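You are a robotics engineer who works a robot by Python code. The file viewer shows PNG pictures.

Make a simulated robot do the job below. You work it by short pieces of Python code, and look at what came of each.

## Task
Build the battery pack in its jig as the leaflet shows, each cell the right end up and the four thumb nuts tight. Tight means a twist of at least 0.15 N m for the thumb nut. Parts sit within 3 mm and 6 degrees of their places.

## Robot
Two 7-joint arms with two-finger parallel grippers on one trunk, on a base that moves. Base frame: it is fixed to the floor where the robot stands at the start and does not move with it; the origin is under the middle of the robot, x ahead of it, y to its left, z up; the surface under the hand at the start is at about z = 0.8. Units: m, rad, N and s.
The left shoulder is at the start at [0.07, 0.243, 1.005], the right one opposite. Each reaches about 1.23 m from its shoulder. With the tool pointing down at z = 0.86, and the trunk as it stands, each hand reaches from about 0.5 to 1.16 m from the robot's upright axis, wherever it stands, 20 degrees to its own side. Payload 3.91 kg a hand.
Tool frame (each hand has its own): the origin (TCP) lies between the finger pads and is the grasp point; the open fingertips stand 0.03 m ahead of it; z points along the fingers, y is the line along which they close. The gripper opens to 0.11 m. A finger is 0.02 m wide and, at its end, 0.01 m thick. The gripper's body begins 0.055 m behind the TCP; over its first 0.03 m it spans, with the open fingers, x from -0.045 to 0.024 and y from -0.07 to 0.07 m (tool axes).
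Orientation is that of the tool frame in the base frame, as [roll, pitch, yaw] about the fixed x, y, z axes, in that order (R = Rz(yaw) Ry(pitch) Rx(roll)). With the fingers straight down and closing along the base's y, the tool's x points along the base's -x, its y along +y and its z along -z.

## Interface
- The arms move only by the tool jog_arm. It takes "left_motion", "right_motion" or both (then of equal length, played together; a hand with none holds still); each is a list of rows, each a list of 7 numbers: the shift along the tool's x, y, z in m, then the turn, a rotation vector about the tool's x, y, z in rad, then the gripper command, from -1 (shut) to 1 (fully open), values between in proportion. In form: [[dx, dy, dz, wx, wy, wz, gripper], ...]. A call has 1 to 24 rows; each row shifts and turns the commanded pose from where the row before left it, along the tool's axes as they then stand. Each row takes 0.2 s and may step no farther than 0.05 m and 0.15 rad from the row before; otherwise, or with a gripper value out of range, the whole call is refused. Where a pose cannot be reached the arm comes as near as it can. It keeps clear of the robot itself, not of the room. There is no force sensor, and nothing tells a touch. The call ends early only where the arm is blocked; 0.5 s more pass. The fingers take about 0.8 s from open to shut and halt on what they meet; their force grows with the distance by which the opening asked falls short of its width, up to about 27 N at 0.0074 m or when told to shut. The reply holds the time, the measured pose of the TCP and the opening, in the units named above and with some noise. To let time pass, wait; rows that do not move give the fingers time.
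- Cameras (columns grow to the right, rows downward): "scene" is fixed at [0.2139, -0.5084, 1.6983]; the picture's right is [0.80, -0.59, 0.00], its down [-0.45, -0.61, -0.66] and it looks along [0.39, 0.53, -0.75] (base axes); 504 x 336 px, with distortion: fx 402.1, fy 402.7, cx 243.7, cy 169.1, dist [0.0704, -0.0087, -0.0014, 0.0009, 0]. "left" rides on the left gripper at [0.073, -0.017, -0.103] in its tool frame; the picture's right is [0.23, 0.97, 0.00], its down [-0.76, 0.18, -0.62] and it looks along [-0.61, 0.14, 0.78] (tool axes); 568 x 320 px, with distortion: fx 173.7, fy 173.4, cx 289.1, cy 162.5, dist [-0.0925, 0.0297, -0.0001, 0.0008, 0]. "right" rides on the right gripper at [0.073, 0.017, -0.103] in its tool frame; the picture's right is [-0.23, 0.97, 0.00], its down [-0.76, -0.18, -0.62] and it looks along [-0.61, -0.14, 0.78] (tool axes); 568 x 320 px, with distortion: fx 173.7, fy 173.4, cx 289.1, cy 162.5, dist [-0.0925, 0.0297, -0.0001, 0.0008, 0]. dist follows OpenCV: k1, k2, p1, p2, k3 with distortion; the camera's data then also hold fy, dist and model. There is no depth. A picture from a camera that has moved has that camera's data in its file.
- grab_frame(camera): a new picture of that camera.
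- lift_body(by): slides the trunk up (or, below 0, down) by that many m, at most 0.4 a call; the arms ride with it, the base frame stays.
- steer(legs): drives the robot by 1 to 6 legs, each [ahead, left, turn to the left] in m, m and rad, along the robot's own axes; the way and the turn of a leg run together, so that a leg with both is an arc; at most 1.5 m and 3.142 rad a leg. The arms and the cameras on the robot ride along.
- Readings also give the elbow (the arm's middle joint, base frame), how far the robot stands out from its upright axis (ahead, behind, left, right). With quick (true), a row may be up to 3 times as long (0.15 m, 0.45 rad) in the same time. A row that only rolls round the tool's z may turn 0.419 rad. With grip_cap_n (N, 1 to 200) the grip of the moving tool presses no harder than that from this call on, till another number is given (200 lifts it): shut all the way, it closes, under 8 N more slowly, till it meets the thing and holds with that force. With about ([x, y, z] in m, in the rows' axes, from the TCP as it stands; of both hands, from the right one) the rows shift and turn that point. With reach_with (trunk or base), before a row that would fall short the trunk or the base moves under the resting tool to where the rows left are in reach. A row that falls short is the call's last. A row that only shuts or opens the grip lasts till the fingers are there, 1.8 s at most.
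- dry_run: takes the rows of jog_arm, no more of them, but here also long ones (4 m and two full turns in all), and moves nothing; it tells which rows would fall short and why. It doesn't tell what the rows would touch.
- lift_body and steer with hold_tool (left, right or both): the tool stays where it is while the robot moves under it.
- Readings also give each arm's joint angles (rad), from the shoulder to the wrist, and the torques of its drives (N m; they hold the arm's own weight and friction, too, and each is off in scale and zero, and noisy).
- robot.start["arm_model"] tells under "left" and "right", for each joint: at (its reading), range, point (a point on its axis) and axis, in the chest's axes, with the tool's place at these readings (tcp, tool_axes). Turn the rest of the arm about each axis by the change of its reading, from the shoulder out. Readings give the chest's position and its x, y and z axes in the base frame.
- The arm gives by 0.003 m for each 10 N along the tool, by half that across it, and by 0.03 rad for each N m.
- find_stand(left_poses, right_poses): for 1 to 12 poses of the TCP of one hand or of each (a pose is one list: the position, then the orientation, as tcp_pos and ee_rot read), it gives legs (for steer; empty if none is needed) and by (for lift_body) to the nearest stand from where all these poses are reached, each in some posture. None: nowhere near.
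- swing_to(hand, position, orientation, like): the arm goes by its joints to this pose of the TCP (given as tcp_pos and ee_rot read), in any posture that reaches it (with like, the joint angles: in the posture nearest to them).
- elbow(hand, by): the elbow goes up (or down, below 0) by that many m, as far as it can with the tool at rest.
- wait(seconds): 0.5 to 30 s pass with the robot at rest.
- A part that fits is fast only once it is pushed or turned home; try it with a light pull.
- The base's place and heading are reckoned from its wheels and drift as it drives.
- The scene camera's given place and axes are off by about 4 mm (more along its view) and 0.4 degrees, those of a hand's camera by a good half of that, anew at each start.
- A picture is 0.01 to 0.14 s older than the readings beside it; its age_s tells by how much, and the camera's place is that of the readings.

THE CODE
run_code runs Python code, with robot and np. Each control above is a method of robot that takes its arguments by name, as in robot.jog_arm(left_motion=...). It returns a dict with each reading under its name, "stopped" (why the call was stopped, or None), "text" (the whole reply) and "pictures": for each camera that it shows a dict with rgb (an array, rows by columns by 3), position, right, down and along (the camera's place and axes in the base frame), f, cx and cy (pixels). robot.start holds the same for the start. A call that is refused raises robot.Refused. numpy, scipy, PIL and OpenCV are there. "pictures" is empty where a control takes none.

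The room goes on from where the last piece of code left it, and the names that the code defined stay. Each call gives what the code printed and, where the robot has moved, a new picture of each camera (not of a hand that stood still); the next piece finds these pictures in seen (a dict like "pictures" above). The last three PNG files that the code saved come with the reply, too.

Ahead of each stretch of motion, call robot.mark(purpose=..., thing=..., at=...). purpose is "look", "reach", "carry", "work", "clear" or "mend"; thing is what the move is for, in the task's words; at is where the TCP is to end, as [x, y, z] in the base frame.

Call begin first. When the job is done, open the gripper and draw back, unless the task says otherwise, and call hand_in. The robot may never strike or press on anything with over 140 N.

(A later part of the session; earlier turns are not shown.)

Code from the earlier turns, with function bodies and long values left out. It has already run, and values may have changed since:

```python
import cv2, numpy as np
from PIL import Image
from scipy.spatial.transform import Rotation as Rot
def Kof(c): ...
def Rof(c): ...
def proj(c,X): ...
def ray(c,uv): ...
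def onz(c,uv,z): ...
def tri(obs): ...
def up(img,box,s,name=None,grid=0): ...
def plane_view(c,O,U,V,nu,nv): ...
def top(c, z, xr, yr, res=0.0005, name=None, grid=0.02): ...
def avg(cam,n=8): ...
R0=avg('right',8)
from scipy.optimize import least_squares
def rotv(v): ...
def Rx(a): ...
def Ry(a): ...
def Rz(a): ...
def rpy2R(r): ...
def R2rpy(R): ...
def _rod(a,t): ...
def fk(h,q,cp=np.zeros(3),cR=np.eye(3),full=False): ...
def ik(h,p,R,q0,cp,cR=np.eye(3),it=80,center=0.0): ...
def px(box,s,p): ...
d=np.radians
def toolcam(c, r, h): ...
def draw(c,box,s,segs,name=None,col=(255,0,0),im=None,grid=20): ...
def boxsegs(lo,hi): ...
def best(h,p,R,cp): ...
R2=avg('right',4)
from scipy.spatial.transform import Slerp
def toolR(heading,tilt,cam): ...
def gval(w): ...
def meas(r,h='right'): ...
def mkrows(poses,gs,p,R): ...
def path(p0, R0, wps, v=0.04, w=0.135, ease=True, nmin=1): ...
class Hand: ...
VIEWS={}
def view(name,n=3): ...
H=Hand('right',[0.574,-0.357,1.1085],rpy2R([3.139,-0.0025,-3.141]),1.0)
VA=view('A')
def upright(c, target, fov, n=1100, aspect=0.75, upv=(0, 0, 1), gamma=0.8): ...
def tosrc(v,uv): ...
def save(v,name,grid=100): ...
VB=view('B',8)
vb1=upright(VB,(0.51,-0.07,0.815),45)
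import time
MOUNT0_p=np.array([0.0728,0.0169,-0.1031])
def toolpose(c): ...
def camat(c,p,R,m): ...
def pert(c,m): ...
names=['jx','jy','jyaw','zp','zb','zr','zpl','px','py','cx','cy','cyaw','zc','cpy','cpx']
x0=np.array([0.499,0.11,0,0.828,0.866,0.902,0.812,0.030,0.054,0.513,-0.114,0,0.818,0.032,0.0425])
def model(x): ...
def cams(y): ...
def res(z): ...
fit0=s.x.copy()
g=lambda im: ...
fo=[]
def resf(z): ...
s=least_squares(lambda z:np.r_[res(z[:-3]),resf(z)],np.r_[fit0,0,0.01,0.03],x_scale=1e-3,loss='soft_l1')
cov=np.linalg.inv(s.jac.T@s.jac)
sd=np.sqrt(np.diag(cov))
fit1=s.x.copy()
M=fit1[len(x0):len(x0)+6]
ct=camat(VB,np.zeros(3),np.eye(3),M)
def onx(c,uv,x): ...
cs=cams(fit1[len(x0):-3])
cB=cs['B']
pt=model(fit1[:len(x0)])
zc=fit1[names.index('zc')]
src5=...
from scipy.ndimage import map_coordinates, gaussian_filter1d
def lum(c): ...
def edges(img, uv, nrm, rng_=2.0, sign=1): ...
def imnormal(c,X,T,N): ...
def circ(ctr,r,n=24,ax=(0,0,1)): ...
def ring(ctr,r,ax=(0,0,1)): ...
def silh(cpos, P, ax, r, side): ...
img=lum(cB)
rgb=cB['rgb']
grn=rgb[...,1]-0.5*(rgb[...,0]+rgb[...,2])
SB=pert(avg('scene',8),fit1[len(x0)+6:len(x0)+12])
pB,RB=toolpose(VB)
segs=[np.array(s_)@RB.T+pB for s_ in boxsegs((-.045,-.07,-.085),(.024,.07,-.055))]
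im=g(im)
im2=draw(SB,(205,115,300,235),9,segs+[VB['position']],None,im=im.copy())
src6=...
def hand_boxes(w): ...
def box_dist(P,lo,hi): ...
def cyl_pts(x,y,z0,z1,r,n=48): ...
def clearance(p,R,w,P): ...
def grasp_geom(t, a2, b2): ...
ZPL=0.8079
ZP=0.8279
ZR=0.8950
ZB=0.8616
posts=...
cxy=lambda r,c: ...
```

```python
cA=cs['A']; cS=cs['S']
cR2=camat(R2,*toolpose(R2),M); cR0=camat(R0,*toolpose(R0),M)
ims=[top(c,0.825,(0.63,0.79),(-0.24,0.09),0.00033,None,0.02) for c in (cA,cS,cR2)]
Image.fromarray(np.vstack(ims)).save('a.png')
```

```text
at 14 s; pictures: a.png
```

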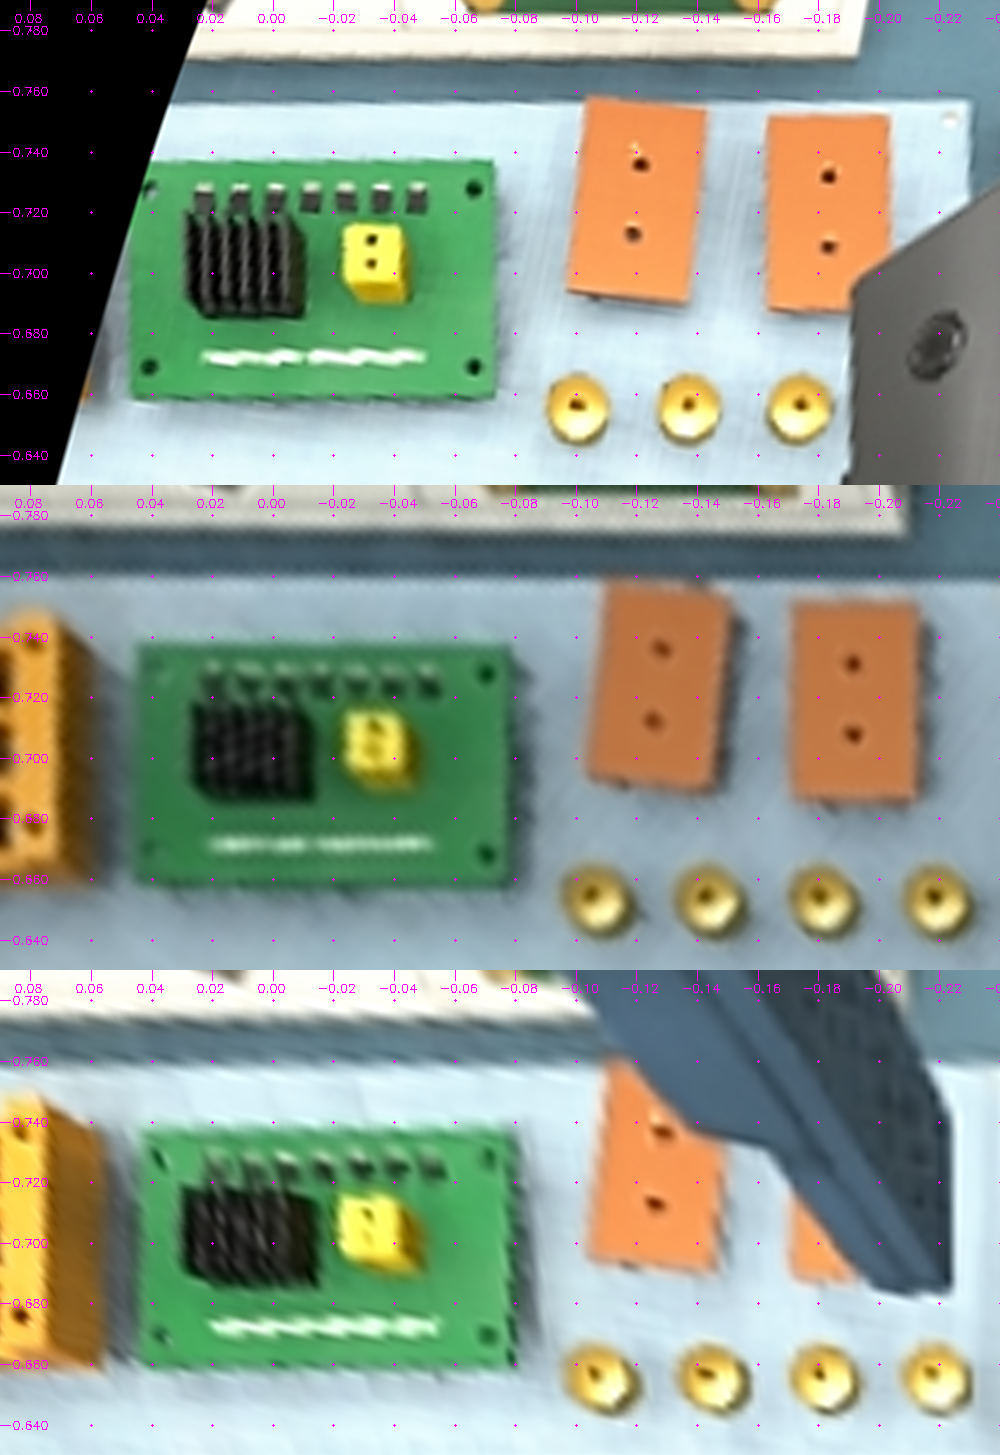

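```python
CTOP,CU=grasp_geom(d(45),0.0135,-0.0045)
RPB=toolR(d(180),d(45),-1); RPF=toolR(0,d(45),-1)
TRAY=np.array([0.5128,-0.1144,0.8152])
def cellc(row,i): return TRAY+[(2*row-1)*0.0425,(2.5-i)*0.032,0]
def pickpose(row,i,fw=False,ctop=None):
    R=RPF if fw else RPB; ctop=CTOP if ctop is None else ctop
    return cellc(row,i)+[-0.0325 if fw else 0.0325,0,0]-R@ctop,R
def perr(c):
    p,R=toolpose(c); return p-c['cmd'][0],Rot.from_matrix(R@c['cmd'][1].T).as_rotvec()
def cam(c): return camat(c,*toolpose(c),M)
ep,er=perr(VB); print(ep,er)
p,R=pickpose(0,0); print(p)
robot.mark(purpose='reach',thing='cell 1',at=list(p))
H.go([(p+[0,0,0.022]-ep,rotv(-er)@R)],g=gval(0.0215),v=0.02,w=0.08)
V=view('pre1',4); ep,er=perr(V); print((ep*1e3).round(1),(er*1e3).round(1)); print(toolpose(V)[0]-p)
def cellsegs(c,top_,u,r=0.009,L=0.065):
    out=[ring(top_,r,u),ring(top_+u*L,r,u)]
    P=np.array([top_,top_+u*L])
    for s_ in (1,-1): out.append(silh(c['position'],P,u,r,s_)[0])
    return out
def fingsegs(p,R,w):
    return [np.array(s_)@R.T+p for sg in (1,-1) for s_ in boxsegs((-.01,sg*w/2,0.0),(.01,sg*(w/2+.01),.03))]
def showpick(V,name,fw=False):
    c=cam(V); p,R=toolpose(V); v=upright(c,p+R@[0,0,0.03],42)
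    segs=[s_ for row in (0,1) for i in range(6) for s_ in cellsegs(c,cellc(row,i)+[0.0325,0,0],np.array([-1.,0,0]))]
    im=draw(v,(0,0,1100,825),1,segs,None,col=(255,255,0),grid=0)
    draw(v,(0,0,1100,825),1,fingsegs(p,R,V['r']['right_grip_width']+0.001),name,im=im)
showpick(V,'a.png')
```

```text
[-0.00070348 -0.00173549  0.00102972] [-0.00620068  0.00051596  0.00089313]
[ 0.50344214 -0.0344      0.83898427]
t 16.2 cmd [ 0.5041 -0.0327  0.86  ] err mm [-1.3 -1.1  2.8] mrad [-7. -3. -2.] w 0.0218 q [1.23, 0.49, -1.62, 1.6, -1.19, 1.71, 1.13] elb z 1.116
[-1.  -1.2  2.4] [-7.1 -4.1 -0.4]
[-0.00032166  0.00052014  0.02336147]
at 16 s; pictures: scene, right, a.png
```

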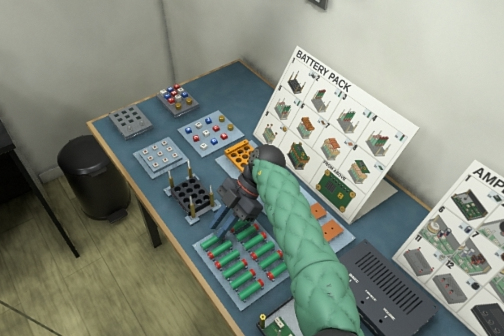

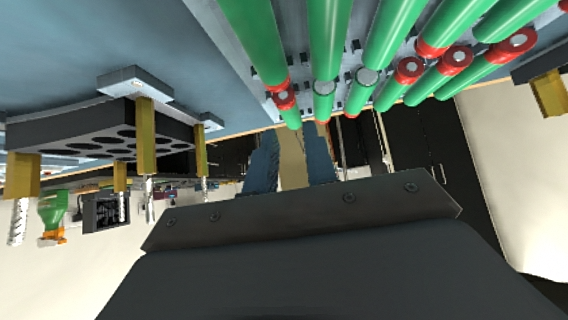

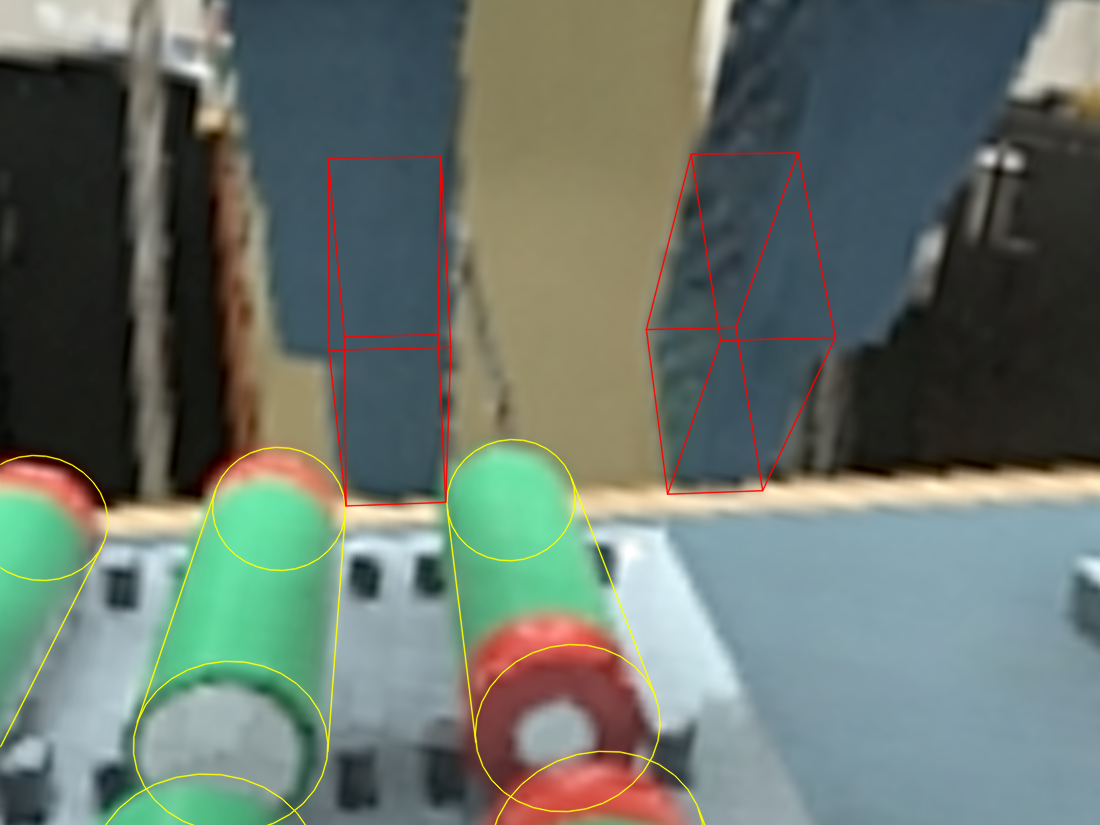

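```python
src7 = r'''
G=dict(jx=0.5031,jy=0.1152,jyaw=0.0,zp=0.8279,rp=0.0095,cx=0.5128,cy=-0.1144,cyaw=0.0,zc=0.8152,rc=0.009,cpx=0.0425,cpy=0.032,lred=0.009,rdisc=0.0075,rbut=0.0035,px=0.030,py=0.054,
       b_p=0.0,b_g=0.0,b_r=0.0,b_d=0.0,b_rod=0.0,L=0.065)
REDFAR={(0,0):1,(0,1):0,(0,2):0,(0,3):1,(0,4):1,(0,5):1,(1,0):0,(1,1):1,(1,2):1,(1,3):0,(1,4):1,(1,5):0}
def JP(g,a,b,z): return np.array([g['jx'],g['jy'],z])+Rz(g['jyaw'])@[a,b,0]
def pocket(g,r,c): return JP(g,(r-1)*0.024,(2.5-c)*0.024,g['zp'])
def traycell(g,row,i):
    Rc=Rz(g['cyaw']); return np.array([g['cx'],g['cy'],g['zc']])+Rc@[(2*row-1)*g['cpx'],(2.5-i)*g['cpy'],0],Rc[:,0]
def ray_cyl(o,X,a,u,L,r):
    # does the segment o->X pass through the cylinder (a, dir u)?
    D=X-o; w=o-a; Du=D@u; wu=w@u; Dp=D-np.outer(Du,u); wp=w-wu*u
    A=(Dp*Dp).sum(1)+1e-15; B=Dp@wp; C=wp@wp-r*r; disc=B*B-A*C; sq=np.sqrt(np.maximum(disc,0))
    t0=(-B-sq)/A; t1=(-B+sq)/A; Du=np.where(np.abs(Du)<1e-12,1e-12,Du)
    s0=np.minimum(-wu/Du,(L-wu)/Du); s1=np.maximum(-wu/Du,(L-wu)/Du)
    return (disc>0)&(np.maximum(np.maximum(t0,s0),0)<np.minimum(np.minimum(t1,s1),1))
def ray_box(o,X,lo,hi):
    D=X-o; D=np.where(np.abs(D)<1e-12,1e-12,D); a=(lo-o)/D; b=(hi-o)/D
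    return np.maximum(np.minimum(a,b).max(1),0)<np.minimum(np.maximum(a,b).min(1),1)
def hand_hides(X,p,R,w,mg=0.0012):
    Q=(X-p)@R; o=MOUNT0_p+M[:3]; h=np.zeros(len(X),bool)
    for lo,hi in hand_boxes(w)[:-1]: h|=ray_box(o,Q,lo-mg,hi+mg)
    return h
def chans(c):
    if 'ch' not in c:
        a=c['rgb'].astype(np.float32); c['ch']={'l':a.mean(2),'g':a[...,1]-0.5*(a[...,0]+a[...,2]),'r':a[...,0]-0.5*(a[...,1]+a[...,2]),'gr':a[...,1]-a[...,0],'min':a.min(2),'y':0.5*(a[...,0]+a[...,1])-a[...,2]}
    return c['ch']
def state_cyls(g,stt):
    cy={}
    for k in stt['tray']:
        c0,u=traycell(g,*k); cy[('t',)+k]=(c0-u*0.0325,u,0.065,0.009)
    for k in stt['jig']:
        cy[('j',)+k]=(pocket(g,*k)-[0,0,0.02],np.array([0,0,1.]),0.065,0.009)
    for a in (1,-1):
        for b in (1,-1):
            cy[('b',a,b)]=(JP(g,a*g['px'],b*g['py'],g['zp']-0.02),np.array([0,0,1.]),0.054,0.0046)
            cy[('r',a,b)]=(JP(g,a*g['px'],b*g['py'],g['zp']+0.034),np.array([0,0,1.]),0.033,0.002)
    return cy
def features(V,c,g,parts=('tray','jig'),held=None):
    # list of dicts: fn(g,campos)->(X,T,N), channel, sign, bias, owner, check
    F=[]; stt=V['st']; ez=np.array([0,0,1.])
    if 'tray' in parts:
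        for k in stt['tray']:
            sg=1 if REDFAR[k] else -1
            ss=sg*np.linspace(-0.029,0.020,12)
            for side in (1,-1):
                def fn(g,o,k=k,ss=ss,side=side):
                    c0,u=traycell(g,*k); X,N=silh(o,c0+np.outer(ss,u),u,g['rc'],side); return X,np.tile(u,(len(X),1)),N
                F.append(dict(fn=fn,ch='g',sign=-1,bias='b_g',own=('t',)+k,chk=lambda i,o:(i>22)&(np.abs(o)<0.3*i),sd=0.45))
            def fn(g,o,k=k,sg=sg):
                c0,u=traycell(g,*k); X,T,N=circ(c0+sg*u*(0.0325-g['lred']),g['rc'],20,u); return X,T,np.tile(sg*u,(20,1))
            c0,u=traycell(g,*k); X,T,N=circ(c0+sg*u*0.0235,0.009,20,u); vv=c['position']-X; vv/=np.linalg.norm(vv,axis=1,keepdims=True)
            F.append(dict(fn=fn,ch='gr',sign=-1,bias=None,own=('t',)+k,chk=lambda i,o:(i>30)&(o<-50),mask=(vv*N).sum(1)>0.35,sd=0.45))
            for e in (1,-1):
                ctr=c0+e*u*0.0325; vv=c['position']-ctr; 
                if e*(vv@u)/np.linalg.norm(vv)<0.5: continue
                plus=(e==sg)
                def fn(g,o,k=k,e=e,plus=plus):
                    c0,u=traycell(g,*k); return circ(c0+e*u*0.0325,g['rbut'] if plus else g['rdisc'],12 if plus else 20,u)
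                F.append(dict(fn=fn,ch='min',sign=-1,bias='b_d',own=('t',)+k,chk=lambda i,o:(i-o>25),sd=0.3,span=1.3))
    if 'jig' in parts:
        for r_ in range(3):
            for c_ in (1,2,3,4):
                if (r_,c_) in stt['jig']: continue
                F.append(dict(fn=lambda g,o,r_=r_,c_=c_:circ(pocket(g,r_,c_),g['rp'],24),ch='l',sign=1,bias='b_p',own=None,chk=lambda i,o:(i<0.6*o)&(o-i>15)&(i<50),sd=0.3,tag=(r_,c_)))
        for a in (1,-1):
            for b in (1,-1):
                for side in (1,-1):
                    def fn(g,o,a=a,b=b,side=side):
                        P=JP(g,a*g['px'],b*g['py'],g['zp'])+np.outer(np.linspace(0.040,0.061,6),ez); X,N=silh(o,P,ez,0.002,side); return X,np.tile(ez,(6,1)),N
                    F.append(dict(fn=fn,ch='min',sign=-1,bias='b_rod',own=('r',a,b),chk=lambda i,o:(i-o>40),sd=0.6,span=1.5))
    return F
def measure(V,c,p,R,g,F,rng_=2.0,extra=()):
    ch=chans(V); cy=state_cyls(g,V['st']); cy.update(dict(extra)); o=c['position']; out=[]
    for f in F:
        X,T,N=f['fn'](g,o); u,n=imnormal(c,X,T,N)
        ok=(u[:,0]>4)&(u[:,0]<563)&(u[:,1]>4)&(u[:,1]<315)&~hand_hides(X,p,R,V['r']['right_grip_width'],f.get('mg',0.0012))
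        if 'mask' in f: ok&=f['mask']
        if not ok.any(): continue
        for k,(a,uu,L,r) in cy.items():
            if k!=f['own'] and not (f['own'] and k[0]=='b' and f['own'][0]=='r' and k[1:]==f['own'][1:]):
                ok&=~ray_cyl(o,X,a-uu*0.001,uu,L+0.002,r+0.0015)
        if not ok.any(): continue
        e,stg,ok2,v=edges(ch[f['ch']],u,n,rng_,f['sign']); ok&=ok2
        sp=f.get('span',1.8); im=ch[f['ch']]
        vi=map_coordinates(im,(e-sp*n).T[::-1],order=1,mode='nearest'); vo=map_coordinates(im,(e+sp*n).T[::-1],order=1,mode='nearest')
        ok&=f['chk'](vi,vo)
        if ok.sum()>=2: out.append((f,ok,e[ok],n[ok]))
    return out
def edge_res(ms,c,g):
    if not ms: return np.zeros(0)
    X=np.vstack([f['fn'](g,c['position'])[0][ok] for f,ok,e,n in ms]); E=np.vstack([m[2] for m in ms]); N=np.vstack([m[3] for m in ms])
    b=np.concatenate([np.full(m[1].sum(),g[m[0]['bias']] if m[0]['bias'] else 0.) for m in ms]); sd=np.concatenate([np.full(m[1].sum(),m[0]['sd']) for m in ms])
    return (((proj(c,X)-E)*N).sum(1)+b)/sd
def vpose(V,e): p,R=toolpose(V); return p+e[:3],rotv(e[3:])@R
def pnp(V,parts=('tray','jig'),sp=0.0007,sr=0.0008,extra=(),quiet=False):
    e=V.get('e',np.zeros(6))
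    for it,rg in enumerate((2.5,1.5)):
        p,R=vpose(V,e); c=camat(V,p,R,M); ms=measure(V,c,p,R,G,features(V,c,G,parts),rg,extra)
        s=least_squares(lambda e:np.r_[edge_res(ms,camat(V,*vpose(V,e),M),G),e/np.r_[[sp]*3,[sr]*3]],e,x_scale=1e-3,loss='soft_l1'); e=s.x
    V['e']=e; V['ms']=ms
    if not quiet: print('pnp n',len(s.fun)-6,'rms %.2f'%np.sqrt(np.mean(s.fun[:-6]**2)),'e',(e*1e3).round(2),'sd',(np.sqrt(np.diag(np.linalg.inv(s.jac.T@s.jac)))*1e3).round(2)[:3])
    return vpose(V,e)
def showms(V,box,s,name,ms=None):
    im=up(V['rgb'],box,s,None,20); im=(255*(im/255.)**0.75).astype(np.uint8)
    c=camat(V,*vpose(V,V.get('e',np.zeros(6))),M)
    for f,ok,e,n in (V['ms'] if ms is None else ms):
        u=proj(c,f['fn'](G,c['position'])[0][ok])
        for a,b in zip(e,u):
            cv2.circle(im,tuple(np.round((a-box[:2]+.5)*s-.5).astype(int).tolist()),2,(255,255,0),-1); cv2.circle(im,tuple(np.round((b-box[:2]+.5)*s-.5).astype(int).tolist()),1,(255,0,255),-1)
    Image.fromarray(im).save(name)
def bundle(Vs,keys,pri,parts=('tray','jig'),iters=(2.0,1.5),fingers=True):
    global M
    for rg in iters:
        MS=[]
        for V in Vs:
            p,R=vpose(V,V.get('e',np.zeros(6))); c=camat(V,p,R,M); V['ms']=measure(V,c,p,R,G,features(V,c,G,parts),rg,V.get('extra',())); MS.append(V['ms'])
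        nk=len(keys); z0=np.r_[[G[k] for k in keys],M,0.0008,0.0097,0.03,np.concatenate([V.get('e',np.zeros(6)) for V in Vs])]
        def parts_(z):
            g=dict(G); g.update(zip(keys,z[:nk])); return g,z[nk:nk+6]
        def rv(z,i):
            g,m=parts_(z); e=z[nk+9+6*i:nk+15+6*i]
            return np.r_[edge_res(MS[i],camat(Vs[i],*vpose(Vs[i],e),m),g)*0.6,e/np.r_[[0.0005]*3,[0.0007]*3]]
        def r0(z):
            g,m=parts_(z); c=camat(Vs[0],np.zeros(3),np.eye(3),m); dl,hw,zt=z[nk+6:nk+9]
            return np.r_[np.concatenate([(proj(c,[xs*hw,s_*(w/2+dl),zt])-uv)/0.4 for w,s_,xs,uv in fo]),dl/0.001,(hw-0.01)/0.0005,(zt-0.03)/0.0007,m/np.r_[[.0025]*3,[.004]*3],[(g[k]-v[0])/v[1] for k,v in pri.items()]]
        def fun(z): return np.concatenate([r0(z)]+[rv(z,i) for i in range(len(Vs))])
        def jac(z):
            b=[r0(z)]+[rv(z,i) for i in range(len(Vs))]; off=np.r_[0,np.cumsum([len(a) for a in b])]; J=np.zeros((off[-1],len(z))); f0=np.concatenate(b)
            for j in range(len(z)):
                zz=z.copy(); zz[j]+=1e-6
                if j<nk+9: J[:,j]=(fun(zz)-f0)/1e-6
                else:
                    i=(j-nk-9)//6; J[off[i+1]:off[i+2],j]=(rv(zz,i)-b[i+1])/1e-6
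            return J
        z=z0
        for it in range(3):
            f=fun(z); J=jac(z); w=(1+f**2)**-0.25; z=z-np.linalg.lstsq(J*w[:,None],f*w,rcond=None)[0]
        G.update(zip(keys,map(float,z[:nk]))); M=z[nk:nk+6].copy()
        for i,V in enumerate(Vs): V['e']=z[nk+9+6*i:nk+15+6*i].copy()
    sd=np.sqrt(np.diag(np.linalg.inv((J*w[:,None]).T@(J*w[:,None]))))
    print({k:(round(G[k],4),round(float(e),4)) for k,e in zip(keys,sd)}); print('M',(M*1e3).round(2),(sd[nk:nk+6]*1e3).round(2),z[nk+6:nk+9].round(4))
    for i,V in enumerate(Vs): print(' e',(V['e']*1e3).round(1),len(rv(z,i))-6,np.sqrt(np.mean(rv(z,i)**2)).round(2))
ST={'tray':set(REDFAR),'jig':set()}
def view(name,n=3):
    c=avg('right',n); c.pop('fs'); c['r']={k:v for k,v in H.r.items() if k!='pictures'}; c['cmd']=(H.p.copy(),H.R.copy()); c['st']={k:set(v) for k,v in ST.items()}; VIEWS[name]=c; return c
'''
open('lib7.py','w').write(src7); exec(src7)
VP=VIEWS['pre1']
for V_ in (VA,VB,VP): V_['st']={k:set(v) for k,v in ST.items()}
t0=time.time()
for V_ in (VA,VB,VP): pnp(V_)
PRI=dict(rp=(0.0095,0.0004),rc=(0.009,0.0003),b_p=(0,0.5),b_g=(0,0.5),b_d=(0,0.3),b_rod=(0,0.5),cpx=(0.0425,0.0005),px=(0.03,0.0005),py=(0.054,0.0005),cpy=(0.032,0.0003))
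KEYS=['jx','jy','jyaw','zp','rp','cx','cy','cyaw','zc','rc','cpx','cpy','lred','rdisc','rbut','px','py','b_p','b_g','b_d','b_rod']
bundle([VA,VB,VP],KEYS,PRI); print(time.time()-t0)
showms(VP,(220,0,540,150),4,'a.png'); showms(VB,(70,0,500,200),3,'b.png'); showms(VA,(210,0,360,200),5,'c.png')
```

```text
pnp n 327 rms 1.14 e [-0.14 -0.13  1.36 -3.81  0.18 -1.22] sd [0.18 0.35 0.44]
pnp n 628 rms 1.32 e [ 0.31  0.41  0.39 -3.24  2.57 -0.22] sd [0.1  0.07 0.06]
pnp n 427 rms 1.20 e [ 0.08  1.31  0.54 -3.07  2.3   1.85] sd [0.06 0.04 0.03]
{'jx': (0.503, 0.0005), 'jy': (0.1163, 0.0005), 'jyaw': (0.0011, 0.0027), 'zp': (0.8275, 0.0006), 'rp': (0.0091, 0.0001), 'cx': (0.5131, 0.0005), 'cy': (-0.115, 0.0004), 'cyaw': (-0.0005, 0.0021), 'zc': (0.8149, 0.0006), 'rc': (0.009, 0.0001), 'cpx': (0.0422, 0.0001), 'cpy': (0.0321, 0.0001), 'lred': (0.0094, 0.0001), 'rdisc': (0.0074, 0.0002), 'rbut': (0.0038, 0.0001), 'px': (0.03, 0.0001), 'py': (0.0552, 0.0002), 'b_p': (-0.0586, 0.0536), 'b_g': (-0.3283, 0.0727), 'b_d': (0.0172, 0.1522), 'b_rod': (0.0034, 0.1225)}
M [-0.16 -1.25  0.11 -3.14  1.49  0.25] [0.36 0.31 0.68 1.29 1.1  1.75] [0.001  0.0097 0.0293]
 e [-0.  -0.8  0.4 -0.   0.1 -0.1] 333 0.41
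 e [ 0.2 -0.  -0.2  0.2 -0.1 -0.3] 638 0.52
 e [-0.1  0.9 -0.2 -0.2  0.1  0.5] 452 0.56
7.680233478546143
at 16 s; pictures: a.png, b.png, c.png
```

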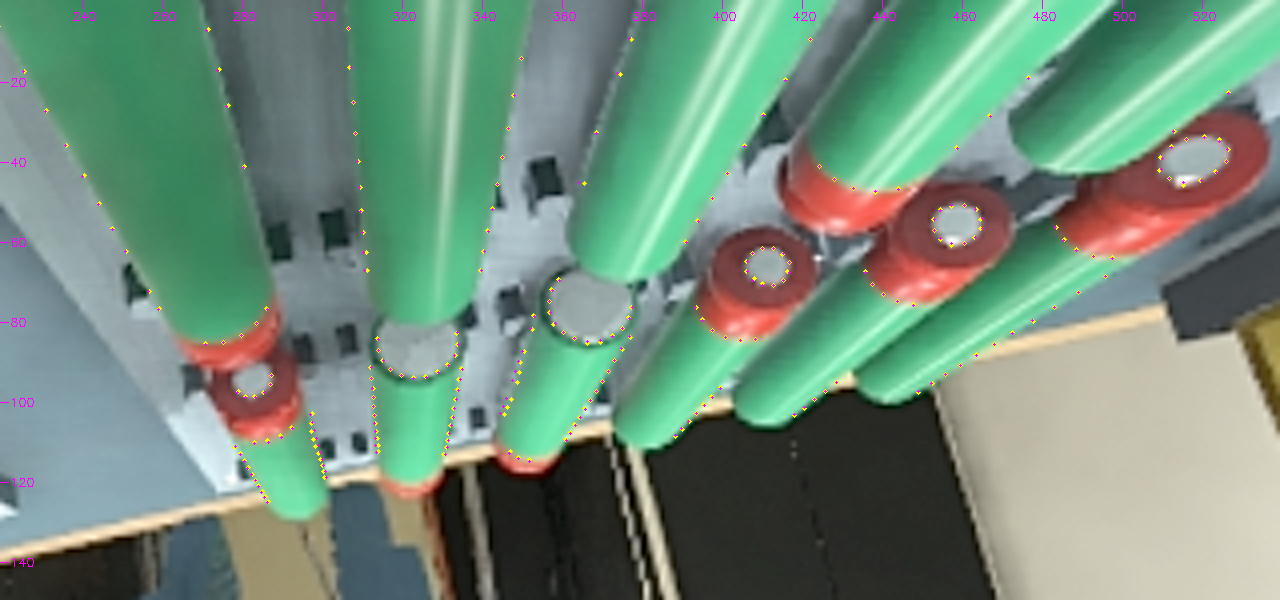

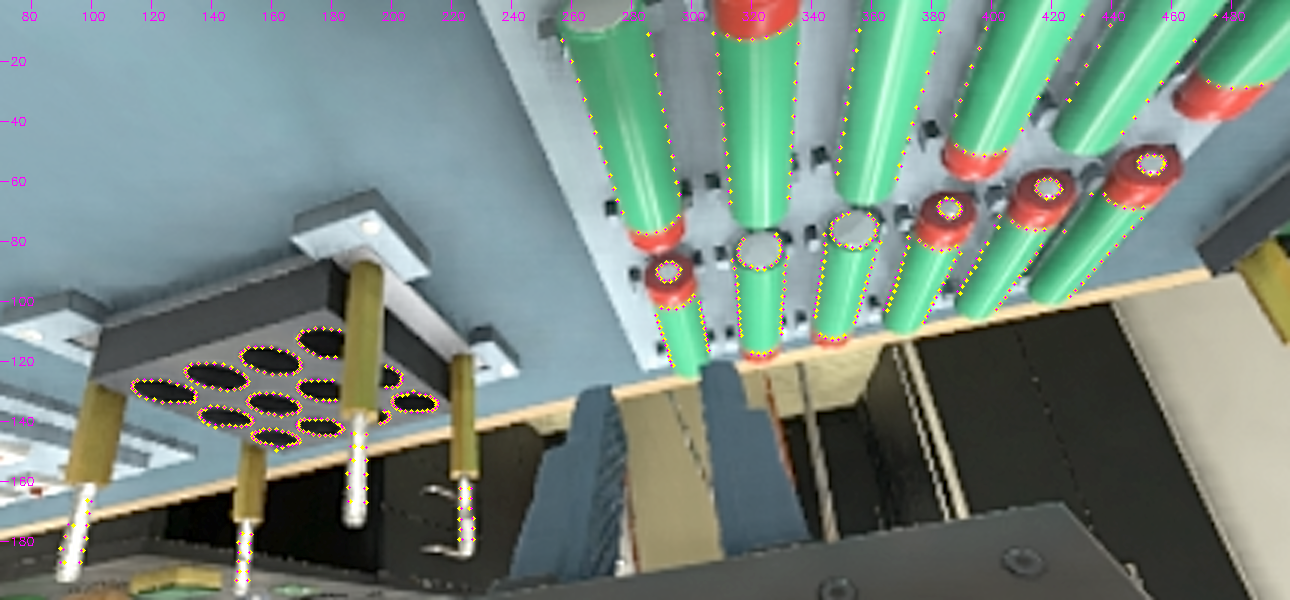

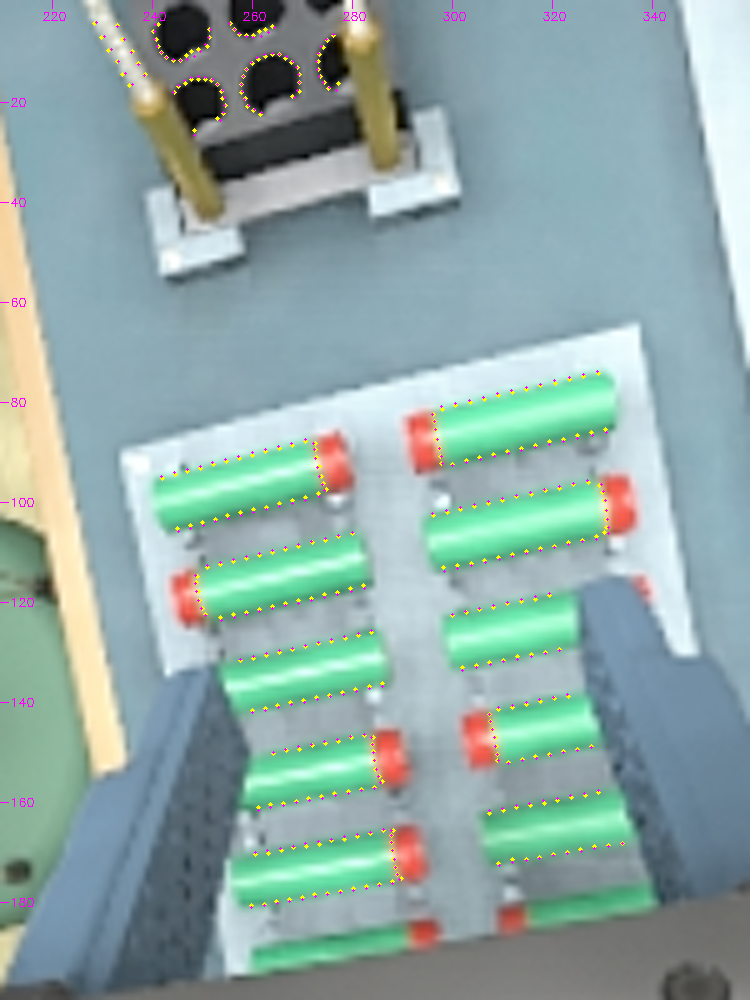

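```python
def pickpose(row,i,fw=False,ctop=None):
    R=RPF if fw else RPB; ctop=CTOP if ctop is None else ctop; c0,u=traycell(G,row,i)
    return c0+u*(-0.0325 if fw else 0.0325)-R@ctop,R
def tpose(V): return vpose(V,V.get('e',np.zeros(6)))
def cam(V): return camat(V,*tpose(V),M)
def perr(V):
    p,R=tpose(V); return p-V['cmd'][0],Rot.from_matrix(R@V['cmd'][1].T).as_rotvec()
def comp(p,R,err): return p-err[0],rotv(-err[1])@R
def off(V,p,R):
    pt_,Rt=tpose(V); return 'off mm %s mrad %s'%(((pt_-p)*1e3).round(2),(Rot.from_matrix(Rt@R.T).as_rotvec()*1e3).round(1))
p,R=pickpose(0,0); print(p,off(VP,p,R)); err=perr(VP); print(err)
H.go([comp(p+[0,0,0.0005],R,err)],v=0.009)
V=view('g1',4); pnp(V); print(off(V,p,R),perr(V))
def showpick(V,name):
    c=cam(V); p,R=tpose(V); v=upright(c,p+R@[0,0,0.03],36)
    segs=[s_ for k in V['st']['tray'] for s_ in cellsegs(c,traycell(G,*k)[0]+[0.0325,0,0],np.array([-1.,0,0]))]
    im=draw(v,(0,0,1100,825),1,segs,None,col=(255,255,0),grid=0)
    draw(v,(0,0,1100,825),1,fingsegs(p,R,V['r']['right_grip_width']+0.001),name,im=im)
showpick(V,'a.png')
```

```text
[ 0.50416295 -0.03469732  0.83865031] off mm [-1.16  1.7  23.54] mrad [-1.  -4.5 -0.8]
(array([-0.00114308, -0.00033555,  0.0022311 ]), array([-0.00720412, -0.00397089,  0.00011316]))
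t 17.3 cmd [ 0.5053 -0.0344  0.8369] err mm [1.5 1.1 0.4] mrad [-3.  2. -1.] w 0.0218 q [1.2, 0.48, -1.63, 1.57, -1.2, 1.7, 1.1] elb z 1.1037
pnp n 278 rms 1.17 e [-0.62 -0.57 -0.24 -0.2   0.44  0.18] sd [0.04 0.03 0.03]
off mm [ 1.47  0.73 -1.02] mrad [ 4.7  5.8 -0.6] (array([0.00033182, 0.00039114, 0.0007063 ]), array([-0.00253654,  0.00181912, -0.00043389]))
at 17 s; pictures: scene, right, a.png
```

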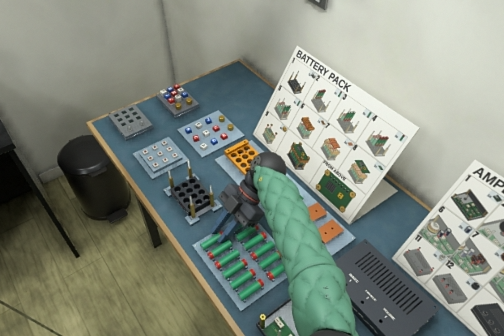

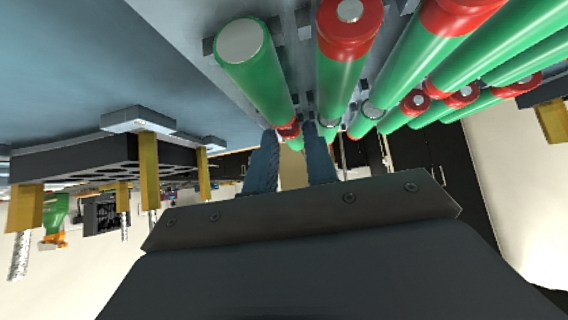

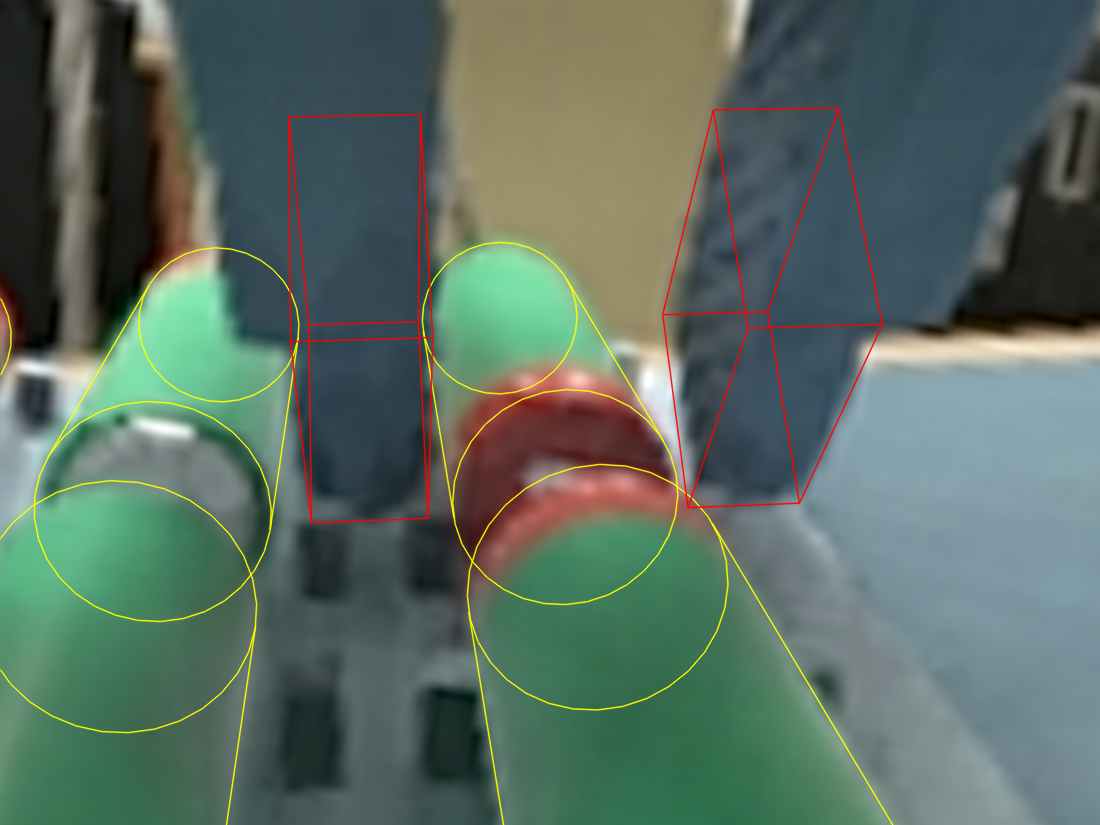

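```python
H.r=robot.wait(seconds=1.0); H.show()
V=view('g1b',4); pnp(V); print(off(V,p,R),perr(V)); print(H.r['right_joint torques'],VIEWS['g1']['r']['right_joint torques'],VP['r']['right_joint torques'])
```

```text
t 18.3 cmd [ 0.5053 -0.0344  0.8369] err mm [1.4 1.1 0.6] mrad [-3.  2. -1.] w 0.0218 q [1.2, 0.48, -1.63, 1.57, -1.2, 1.7, 1.1] elb z 1.1037
pnp n 278 rms 1.15 e [-0.65 -0.6  -0.3  -0.22 -0.07  0.48] sd [0.04 0.03 0.03]
off mm [ 1.3   0.69 -0.88] mrad [ 4.4  4.7 -0.2] (array([0.0001572 , 0.00035368, 0.00085255]), array([-2.75813254e-03,  7.19429083e-04, -9.45830920e-05]))
[46.17, 2.62, 17.88, 4.51, 0.8, 0.49, -0.04] [46.77, 2.67, 18.04, 4.95, 0.67, 0.4, 0.02] [46.48, 2.21, 18.2, 4.56, 0.72, 0.44, -0.04]
at 18 s; pictures: scene
```

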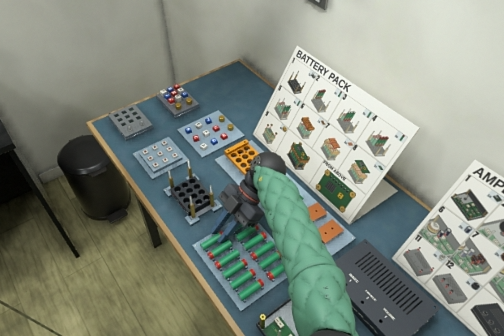

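```python
p0,R0_=tpose(V)
H.go([(H.p+[-0.0013,-0.0007,0.0008],H.R)])
V=view('g1c',4); pnp(V); print(off(V,p,R),perr(V))
H.grip(-1.0)
V=view('g1d',4); pnp(V); print(off(V,p,R),perr(V)); showpick(V,'a.png')
```

```text
t 19.0 cmd [ 0.504  -0.0351  0.8377] err mm [-0.8  0.5  1.3] mrad [-3.  2. -1.] w 0.0218 q [1.2, 0.48, -1.63, 1.57, -1.2, 1.7, 1.1] elb z 1.1053
pnp n 289 rms 1.08 e [-0.11 -0.26  0.14  1.02 -0.11  0.36] sd [0.04 0.03 0.03]
off mm [-0.47 -0.4   0.32] mrad [ 4.1  5.7 -0.2] (array([-3.17675394e-04, -3.62204940e-05,  1.24931291e-03]), array([-3.13185957e-03,  1.74885415e-03, -6.64839628e-05]))
t 19.5 cmd [ 0.504  -0.0351  0.8377] err mm [-0.3  0.7  1.3] mrad [-4.  1. -2.] w 0.0165 q [1.2, 0.48, -1.63, 1.57, -1.2, 1.7, 1.1] elb z 1.1053
pnp n 298 rms 1.07 e [-0.17 -0.35  0.34  1.24  0.73  1.14] sd [0.04 0.03 0.03]
off mm [-0.02 -0.26  0.42] mrad [ 3.3  6.7 -0. ] (array([0.00013344, 0.00010891, 0.00135217]), array([-0.00392185,  0.00274797,  0.00010841]))
at 20 s; pictures: scene, right, a.png
```

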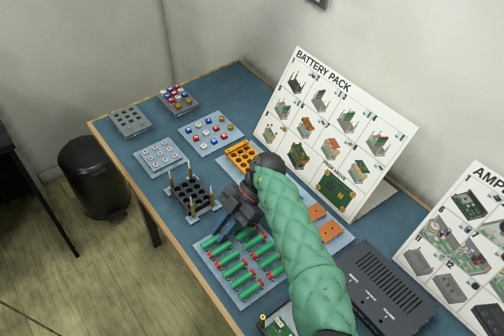

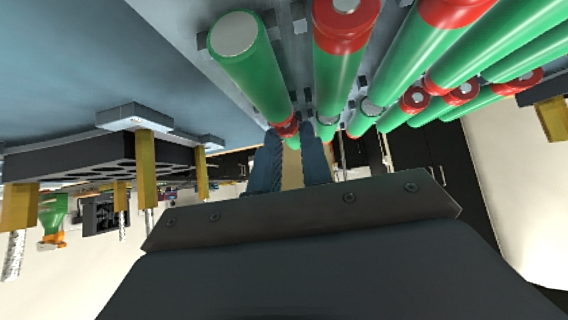

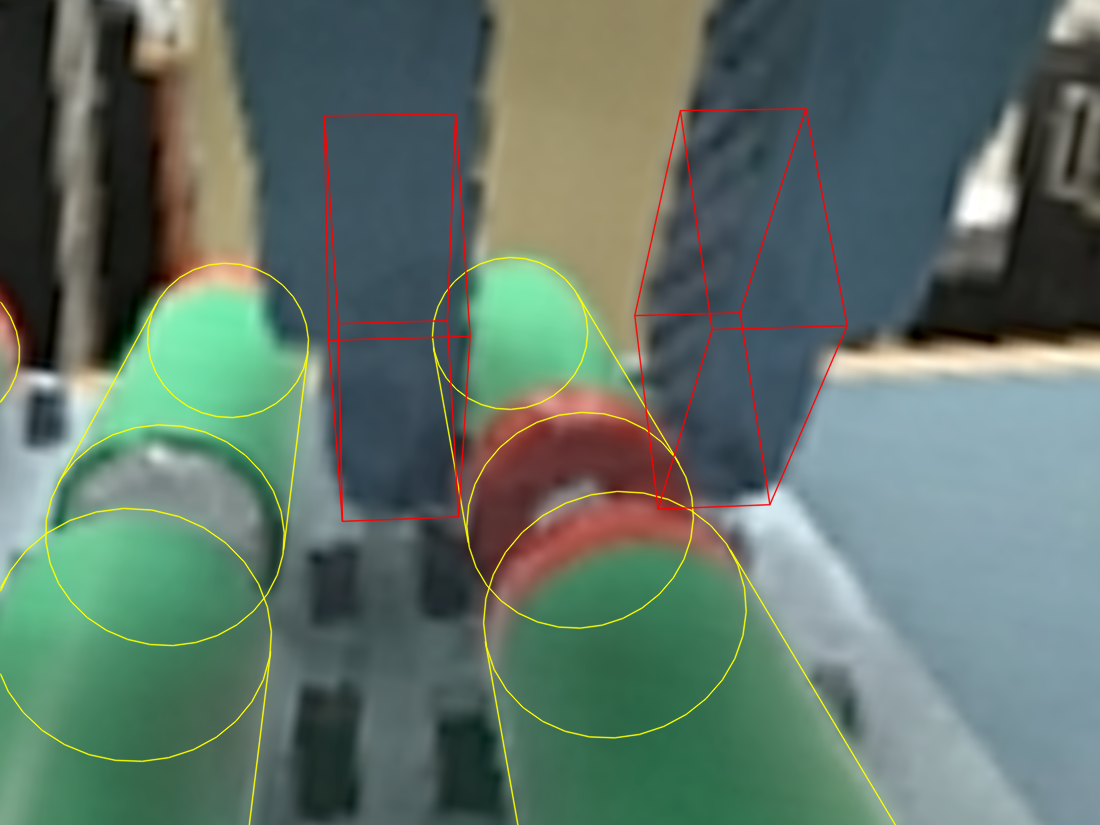

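```python
src8 = r'''
_posts=None
def env_pts(g,stt,skip=()):
    global _posts
    P=[]
    for a in (1,-1):
        for b in (1,-1):
            q=JP(g,a*g['px'],b*g['py'],0); P+=[cyl_pts(q[0],q[1],0.861,0.895,0.0021,12),cyl_pts(q[0],q[1],0.83,0.8612,0.0046,12)]
    for k in stt['jig']:
        if k in skip: continue
        q=pocket(g,*k); P.append(cyl_pts(q[0],q[1],0.84,g['zp']+0.0455,0.0092,24))
    return np.vstack(P)
def tray_pts(g,stt):
    P=[np.zeros((0,3))]
    for k in stt['tray']:
        c0,u=traycell(g,*k)
        for s_ in np.linspace(-0.0325,0.0325,23): P.append(circ(c0+s_*u,0.009,16,u)[0])
    return np.vstack(P)
def cell_clear(p,R,held,P):
    a=p+R@held[0]; u=R@held[1]; D=P-a; t=D@u; rr=np.linalg.norm(D-np.outer(t,u),axis=1)-0.009; ta=np.maximum(-t,t-0.065)
    return (np.hypot(np.maximum(rr,0),np.maximum(ta,0))+np.minimum(np.maximum(rr,ta),0)).min()
def lowest(p,R,w,held=None):
    z=min((np.array([[x,y,zz] for x in (lo[0],hi[0]) for y in (lo[1],hi[1]) for zz in (lo[2],hi[2])])@R.T+p)[:,2].min() for lo,hi in hand_boxes(w))
    if held is not None:
        u=R@held[1]; a=p+R@held[0]; z=min(z,min(a[2],(a+0.065*u)[2])-0.009*np.sqrt(max(0,1-u[2]**2)))
    return z
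def check(pl,w,held=None,P=None):
    P=np.vstack([env_pts(G,ST),tray_pts(G,ST)]) if P is None else P
    out=[]
    for p,R in pl:
        Pn=P[np.linalg.norm(P-p,axis=1)<0.2]
        if len(Pn)==0: Pn=P[:1]
        out.append((clearance(p,R,w,Pn),cell_clear(p,R,held,Pn) if held is not None else 9,lowest(p,R,w,held)))
    return np.array(out)
def inhand(V,row,i,fw=False):
    p,R=tpose(V); c0,u=traycell(G,row,i); u=u*(1 if fw else -1)
    t=R.T@(c0-0.0325*u-p); ut=R.T@u; t[1]=0; ut[1]=0
    return t,ut/np.linalg.norm(ut)
def placepose(held,r_,c_,hd,h):
    # cell upright, its bottom h above the pocket's mouth
    R=toolR(d(hd),d(45),1); u=R@held[1]; ax=np.cross(u,[0,0,-1.]); R=rotv(ax)@R
    return pocket(G,r_,c_)+[0,0,h+0.065]-R@held[0],R
'''
open('lib8.py','w').write(src8); exec(src8)
held=inhand(V,0,0); print(held,CTOP,CU)
ST['tray'].discard((0,0))
for hd in (129,135,141):
    p,R=placepose(held,0,1,hd,-0.019); print(hd,check([(p,R)],0.0215).round(4))
p,R=placepose(held,0,1,135,0.078)
sl=Slerp([0,1],Rot.from_matrix([H.R,R]))
wps=[(H.p+[0,0,0.03],H.R),(np.array([0.51,0.0,0.965]),sl(0.45).as_matrix()),(p,R)]
pl=H.plan(wps); print(len(pl)); print(check(pl,0.0165,held).round(3).tolist()); print(H.dry(pl))
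```

```text
(array([0.01679636, 0.        , 0.01744127]), array([-0.70233874,  0.        ,  0.71184289])) [0.01636396 0.         0.01727208] [-0.70710678  0.          0.70710678]
129 [[-4.800e-03  9.000e+00  8.457e-01]]
135 [[-2.900e-03  9.000e+00  8.457e-01]]
141 [[7.700e-03 9.000e+00 8.457e-01]]
21
[[0.012, 0.02, 0.826], [0.033, 0.032, 0.848], [0.049, 0.046, 0.863], [0.064, 0.058, 0.876], [0.067, 0.068, 0.887], [0.066, 0.071, 0.895], [0.066, 0.068, 0.901], [0.067, 0.066, 0.905], [0.067, 0.064, 0.906], [0.065, 0.06, 0.906], [0.058, 0.053, 0.904], [0.052, 0.045, 0.903], [0.048, 0.035, 0.902], [0.047, 0.022, 0.901], [0.044, 0.01, 0.901], [0.046, 0.01, 0.901], [0.052, 0.016, 0.901], [0.057, 0.031, 0.902], [0.066, 0.041, 0.903], [0.058, 0.021, 0.905], [0.054, 0.014, 0.905]]
every row is in reach
at 20 s; pictures: scene
```

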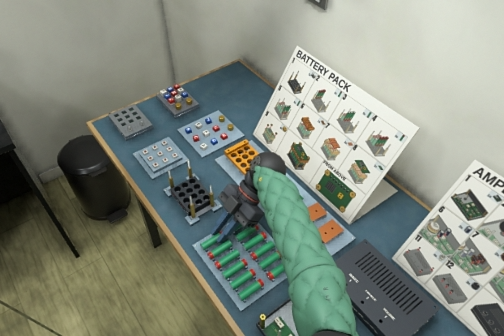

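```python
def carry_plan(p,R,lift=0.03):
    sl=Slerp([0,1],Rot.from_matrix([H.R,R])); mid=0.5*(H.p+p); mid[2]=p[2]-0.012
    return H.plan([(H.p+[0,0,lift],H.R),(mid,sl(0.5).as_matrix()),(p,R)])
p,R=placepose(held,0,1,142,0.078)
pl=carry_plan(p,R); ck=check(pl,0.0165,held); print(len(pl),ck.min(0)); print(H.dry(pl))
robot.mark(purpose='carry',thing='cell 1',at=list(placepose(held,0,1,142,-0.019)[0]))
H.run(pl)
V=view('h1',4); pnp(V,extra={'held':(p+R@held[0],R@held[1],0.065,0.009)}.items()); print(off(V,p,R),perr(V))
def showhold(V,held,k,name,fov=34):
    c=cam(V); p,R=tpose(V); top_=p+R@held[0]; u=R@held[1]; v=upright(c,top_+0.045*u,fov,upv=R[:,0],gamma=0.7,n=800,aspect=1.0)
    im=draw(v,(0,0,800,800),1,cellsegs(c,top_,u),None,col=(255,255,0),grid=0)
    im=draw(v,(0,0,800,800),1,[ring(pocket(G,r_,c_),0.0092) for r_ in range(3) for c_ in (1,2,3,4) if (r_,c_) not in V['st']['jig']],None,im=im,col=(0,255,255))
    Image.fromarray(np.hstack([v['rgb'],im])).save(name)
showhold(V,held,(0,1),'a.png')
```

```text
22 [0.01205062 0.0041765  0.82585021]
every row is in reach
t 24.4 cmd [0.4981 0.1373 0.9711] err mm [0.3 1.5 1.3] mrad [ 0. -5. -7.] w 0.0165 q [1.04, 0.35, -1.21, 1.7, -1.33, 1.5, -1.22] elb z 1.0339
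pnp n 2 rms 0.14 e [ 0.04 -0.01  0.   -0.   -0.01 -0.  ] sd [0.45 0.68 0.7 ]
off mm [0.31 0.75 1.34] mrad [-0.1 -4.7 -6.2] (array([0.00030686, 0.0007535 , 0.00134011]), array([-5.39802534e-05, -4.66978987e-03, -6.19328087e-03]))
at 24 s; pictures: scene, right, a.png
```

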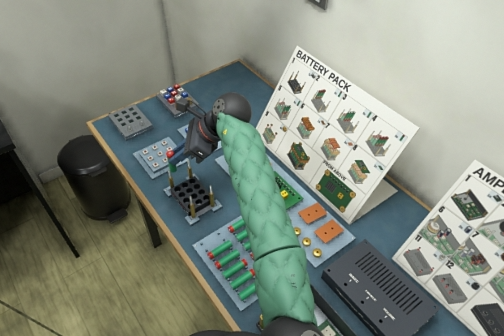

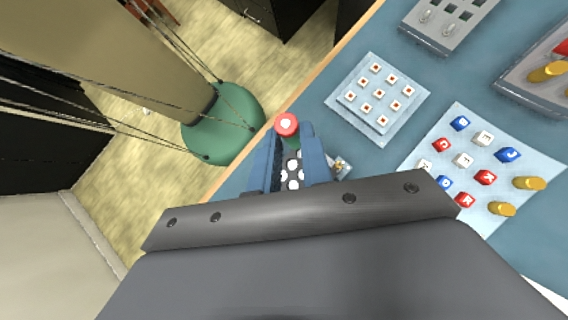

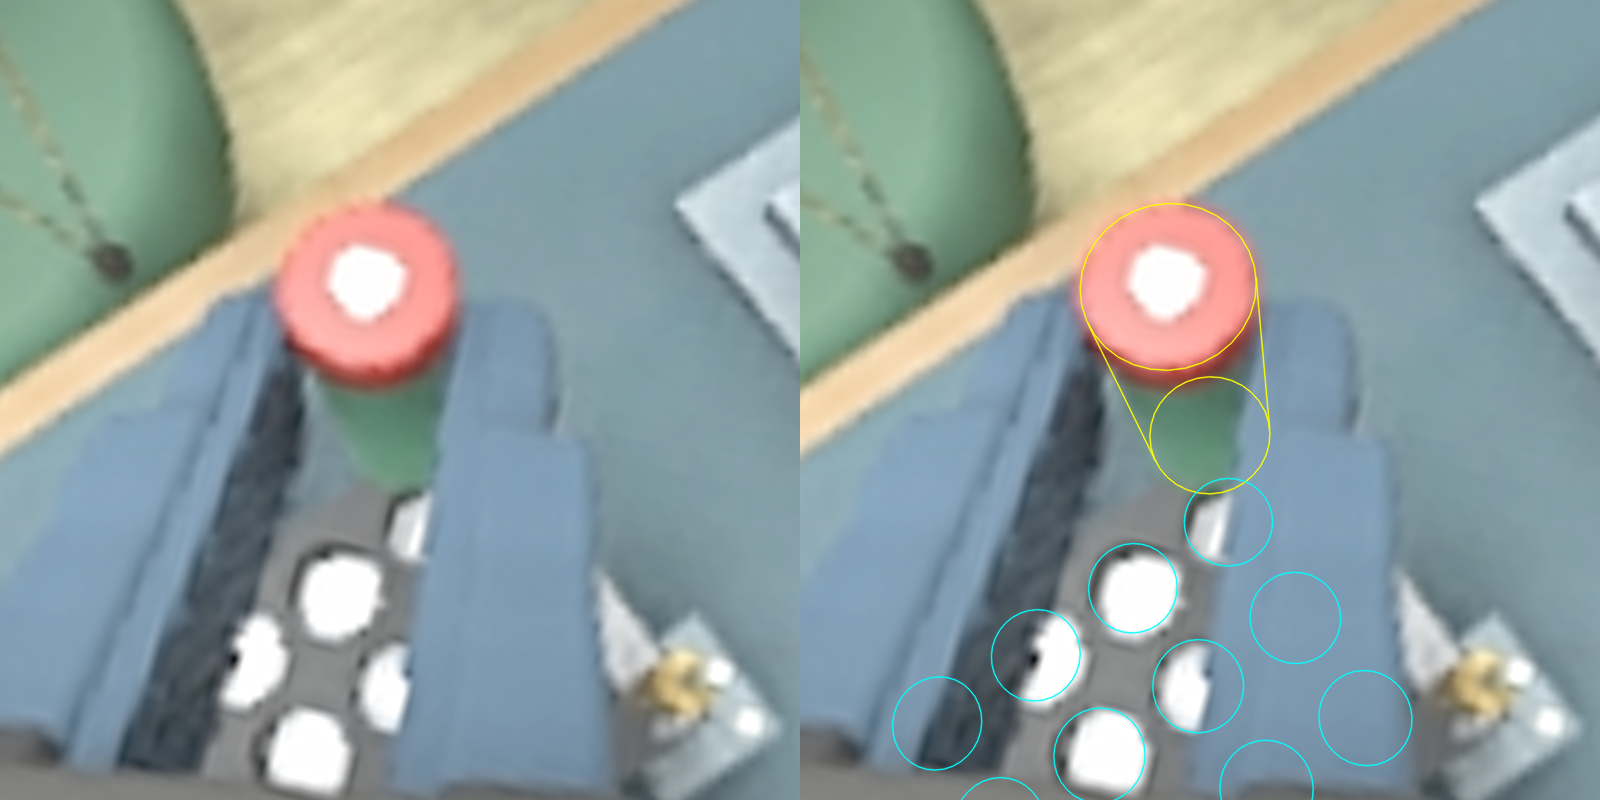

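```python
err=perr(V)
p,R=placepose(held,0,1,142,0.003)
H.go([comp(p,R,err)],v=0.022)
V=view('h1b',8); print(off(V,p,R),perr(V))
showhold(V,held,(0,1),'a.png',30)
up(V['rgb'],(240,105,370,205),9,'b.png',10)
```

```text
t 25.8 cmd [0.4978 0.1366 0.8947] err mm [0.2 1.5 1.3] mrad [-2. -5. -3.] w 0.0165 q [0.98, 0.35, -1.25, 1.64, -1.38, 1.47, -1.31] elb z 1.0026
off mm [0.59 1.35 0.35] mrad [-1.7 -0.2  2.3] (array([0.00089248, 0.00210761, 0.00169021]), array([-0.00174469, -0.00483254, -0.00393752]))
at 26 s; pictures: scene, right, a.png, b.png
```

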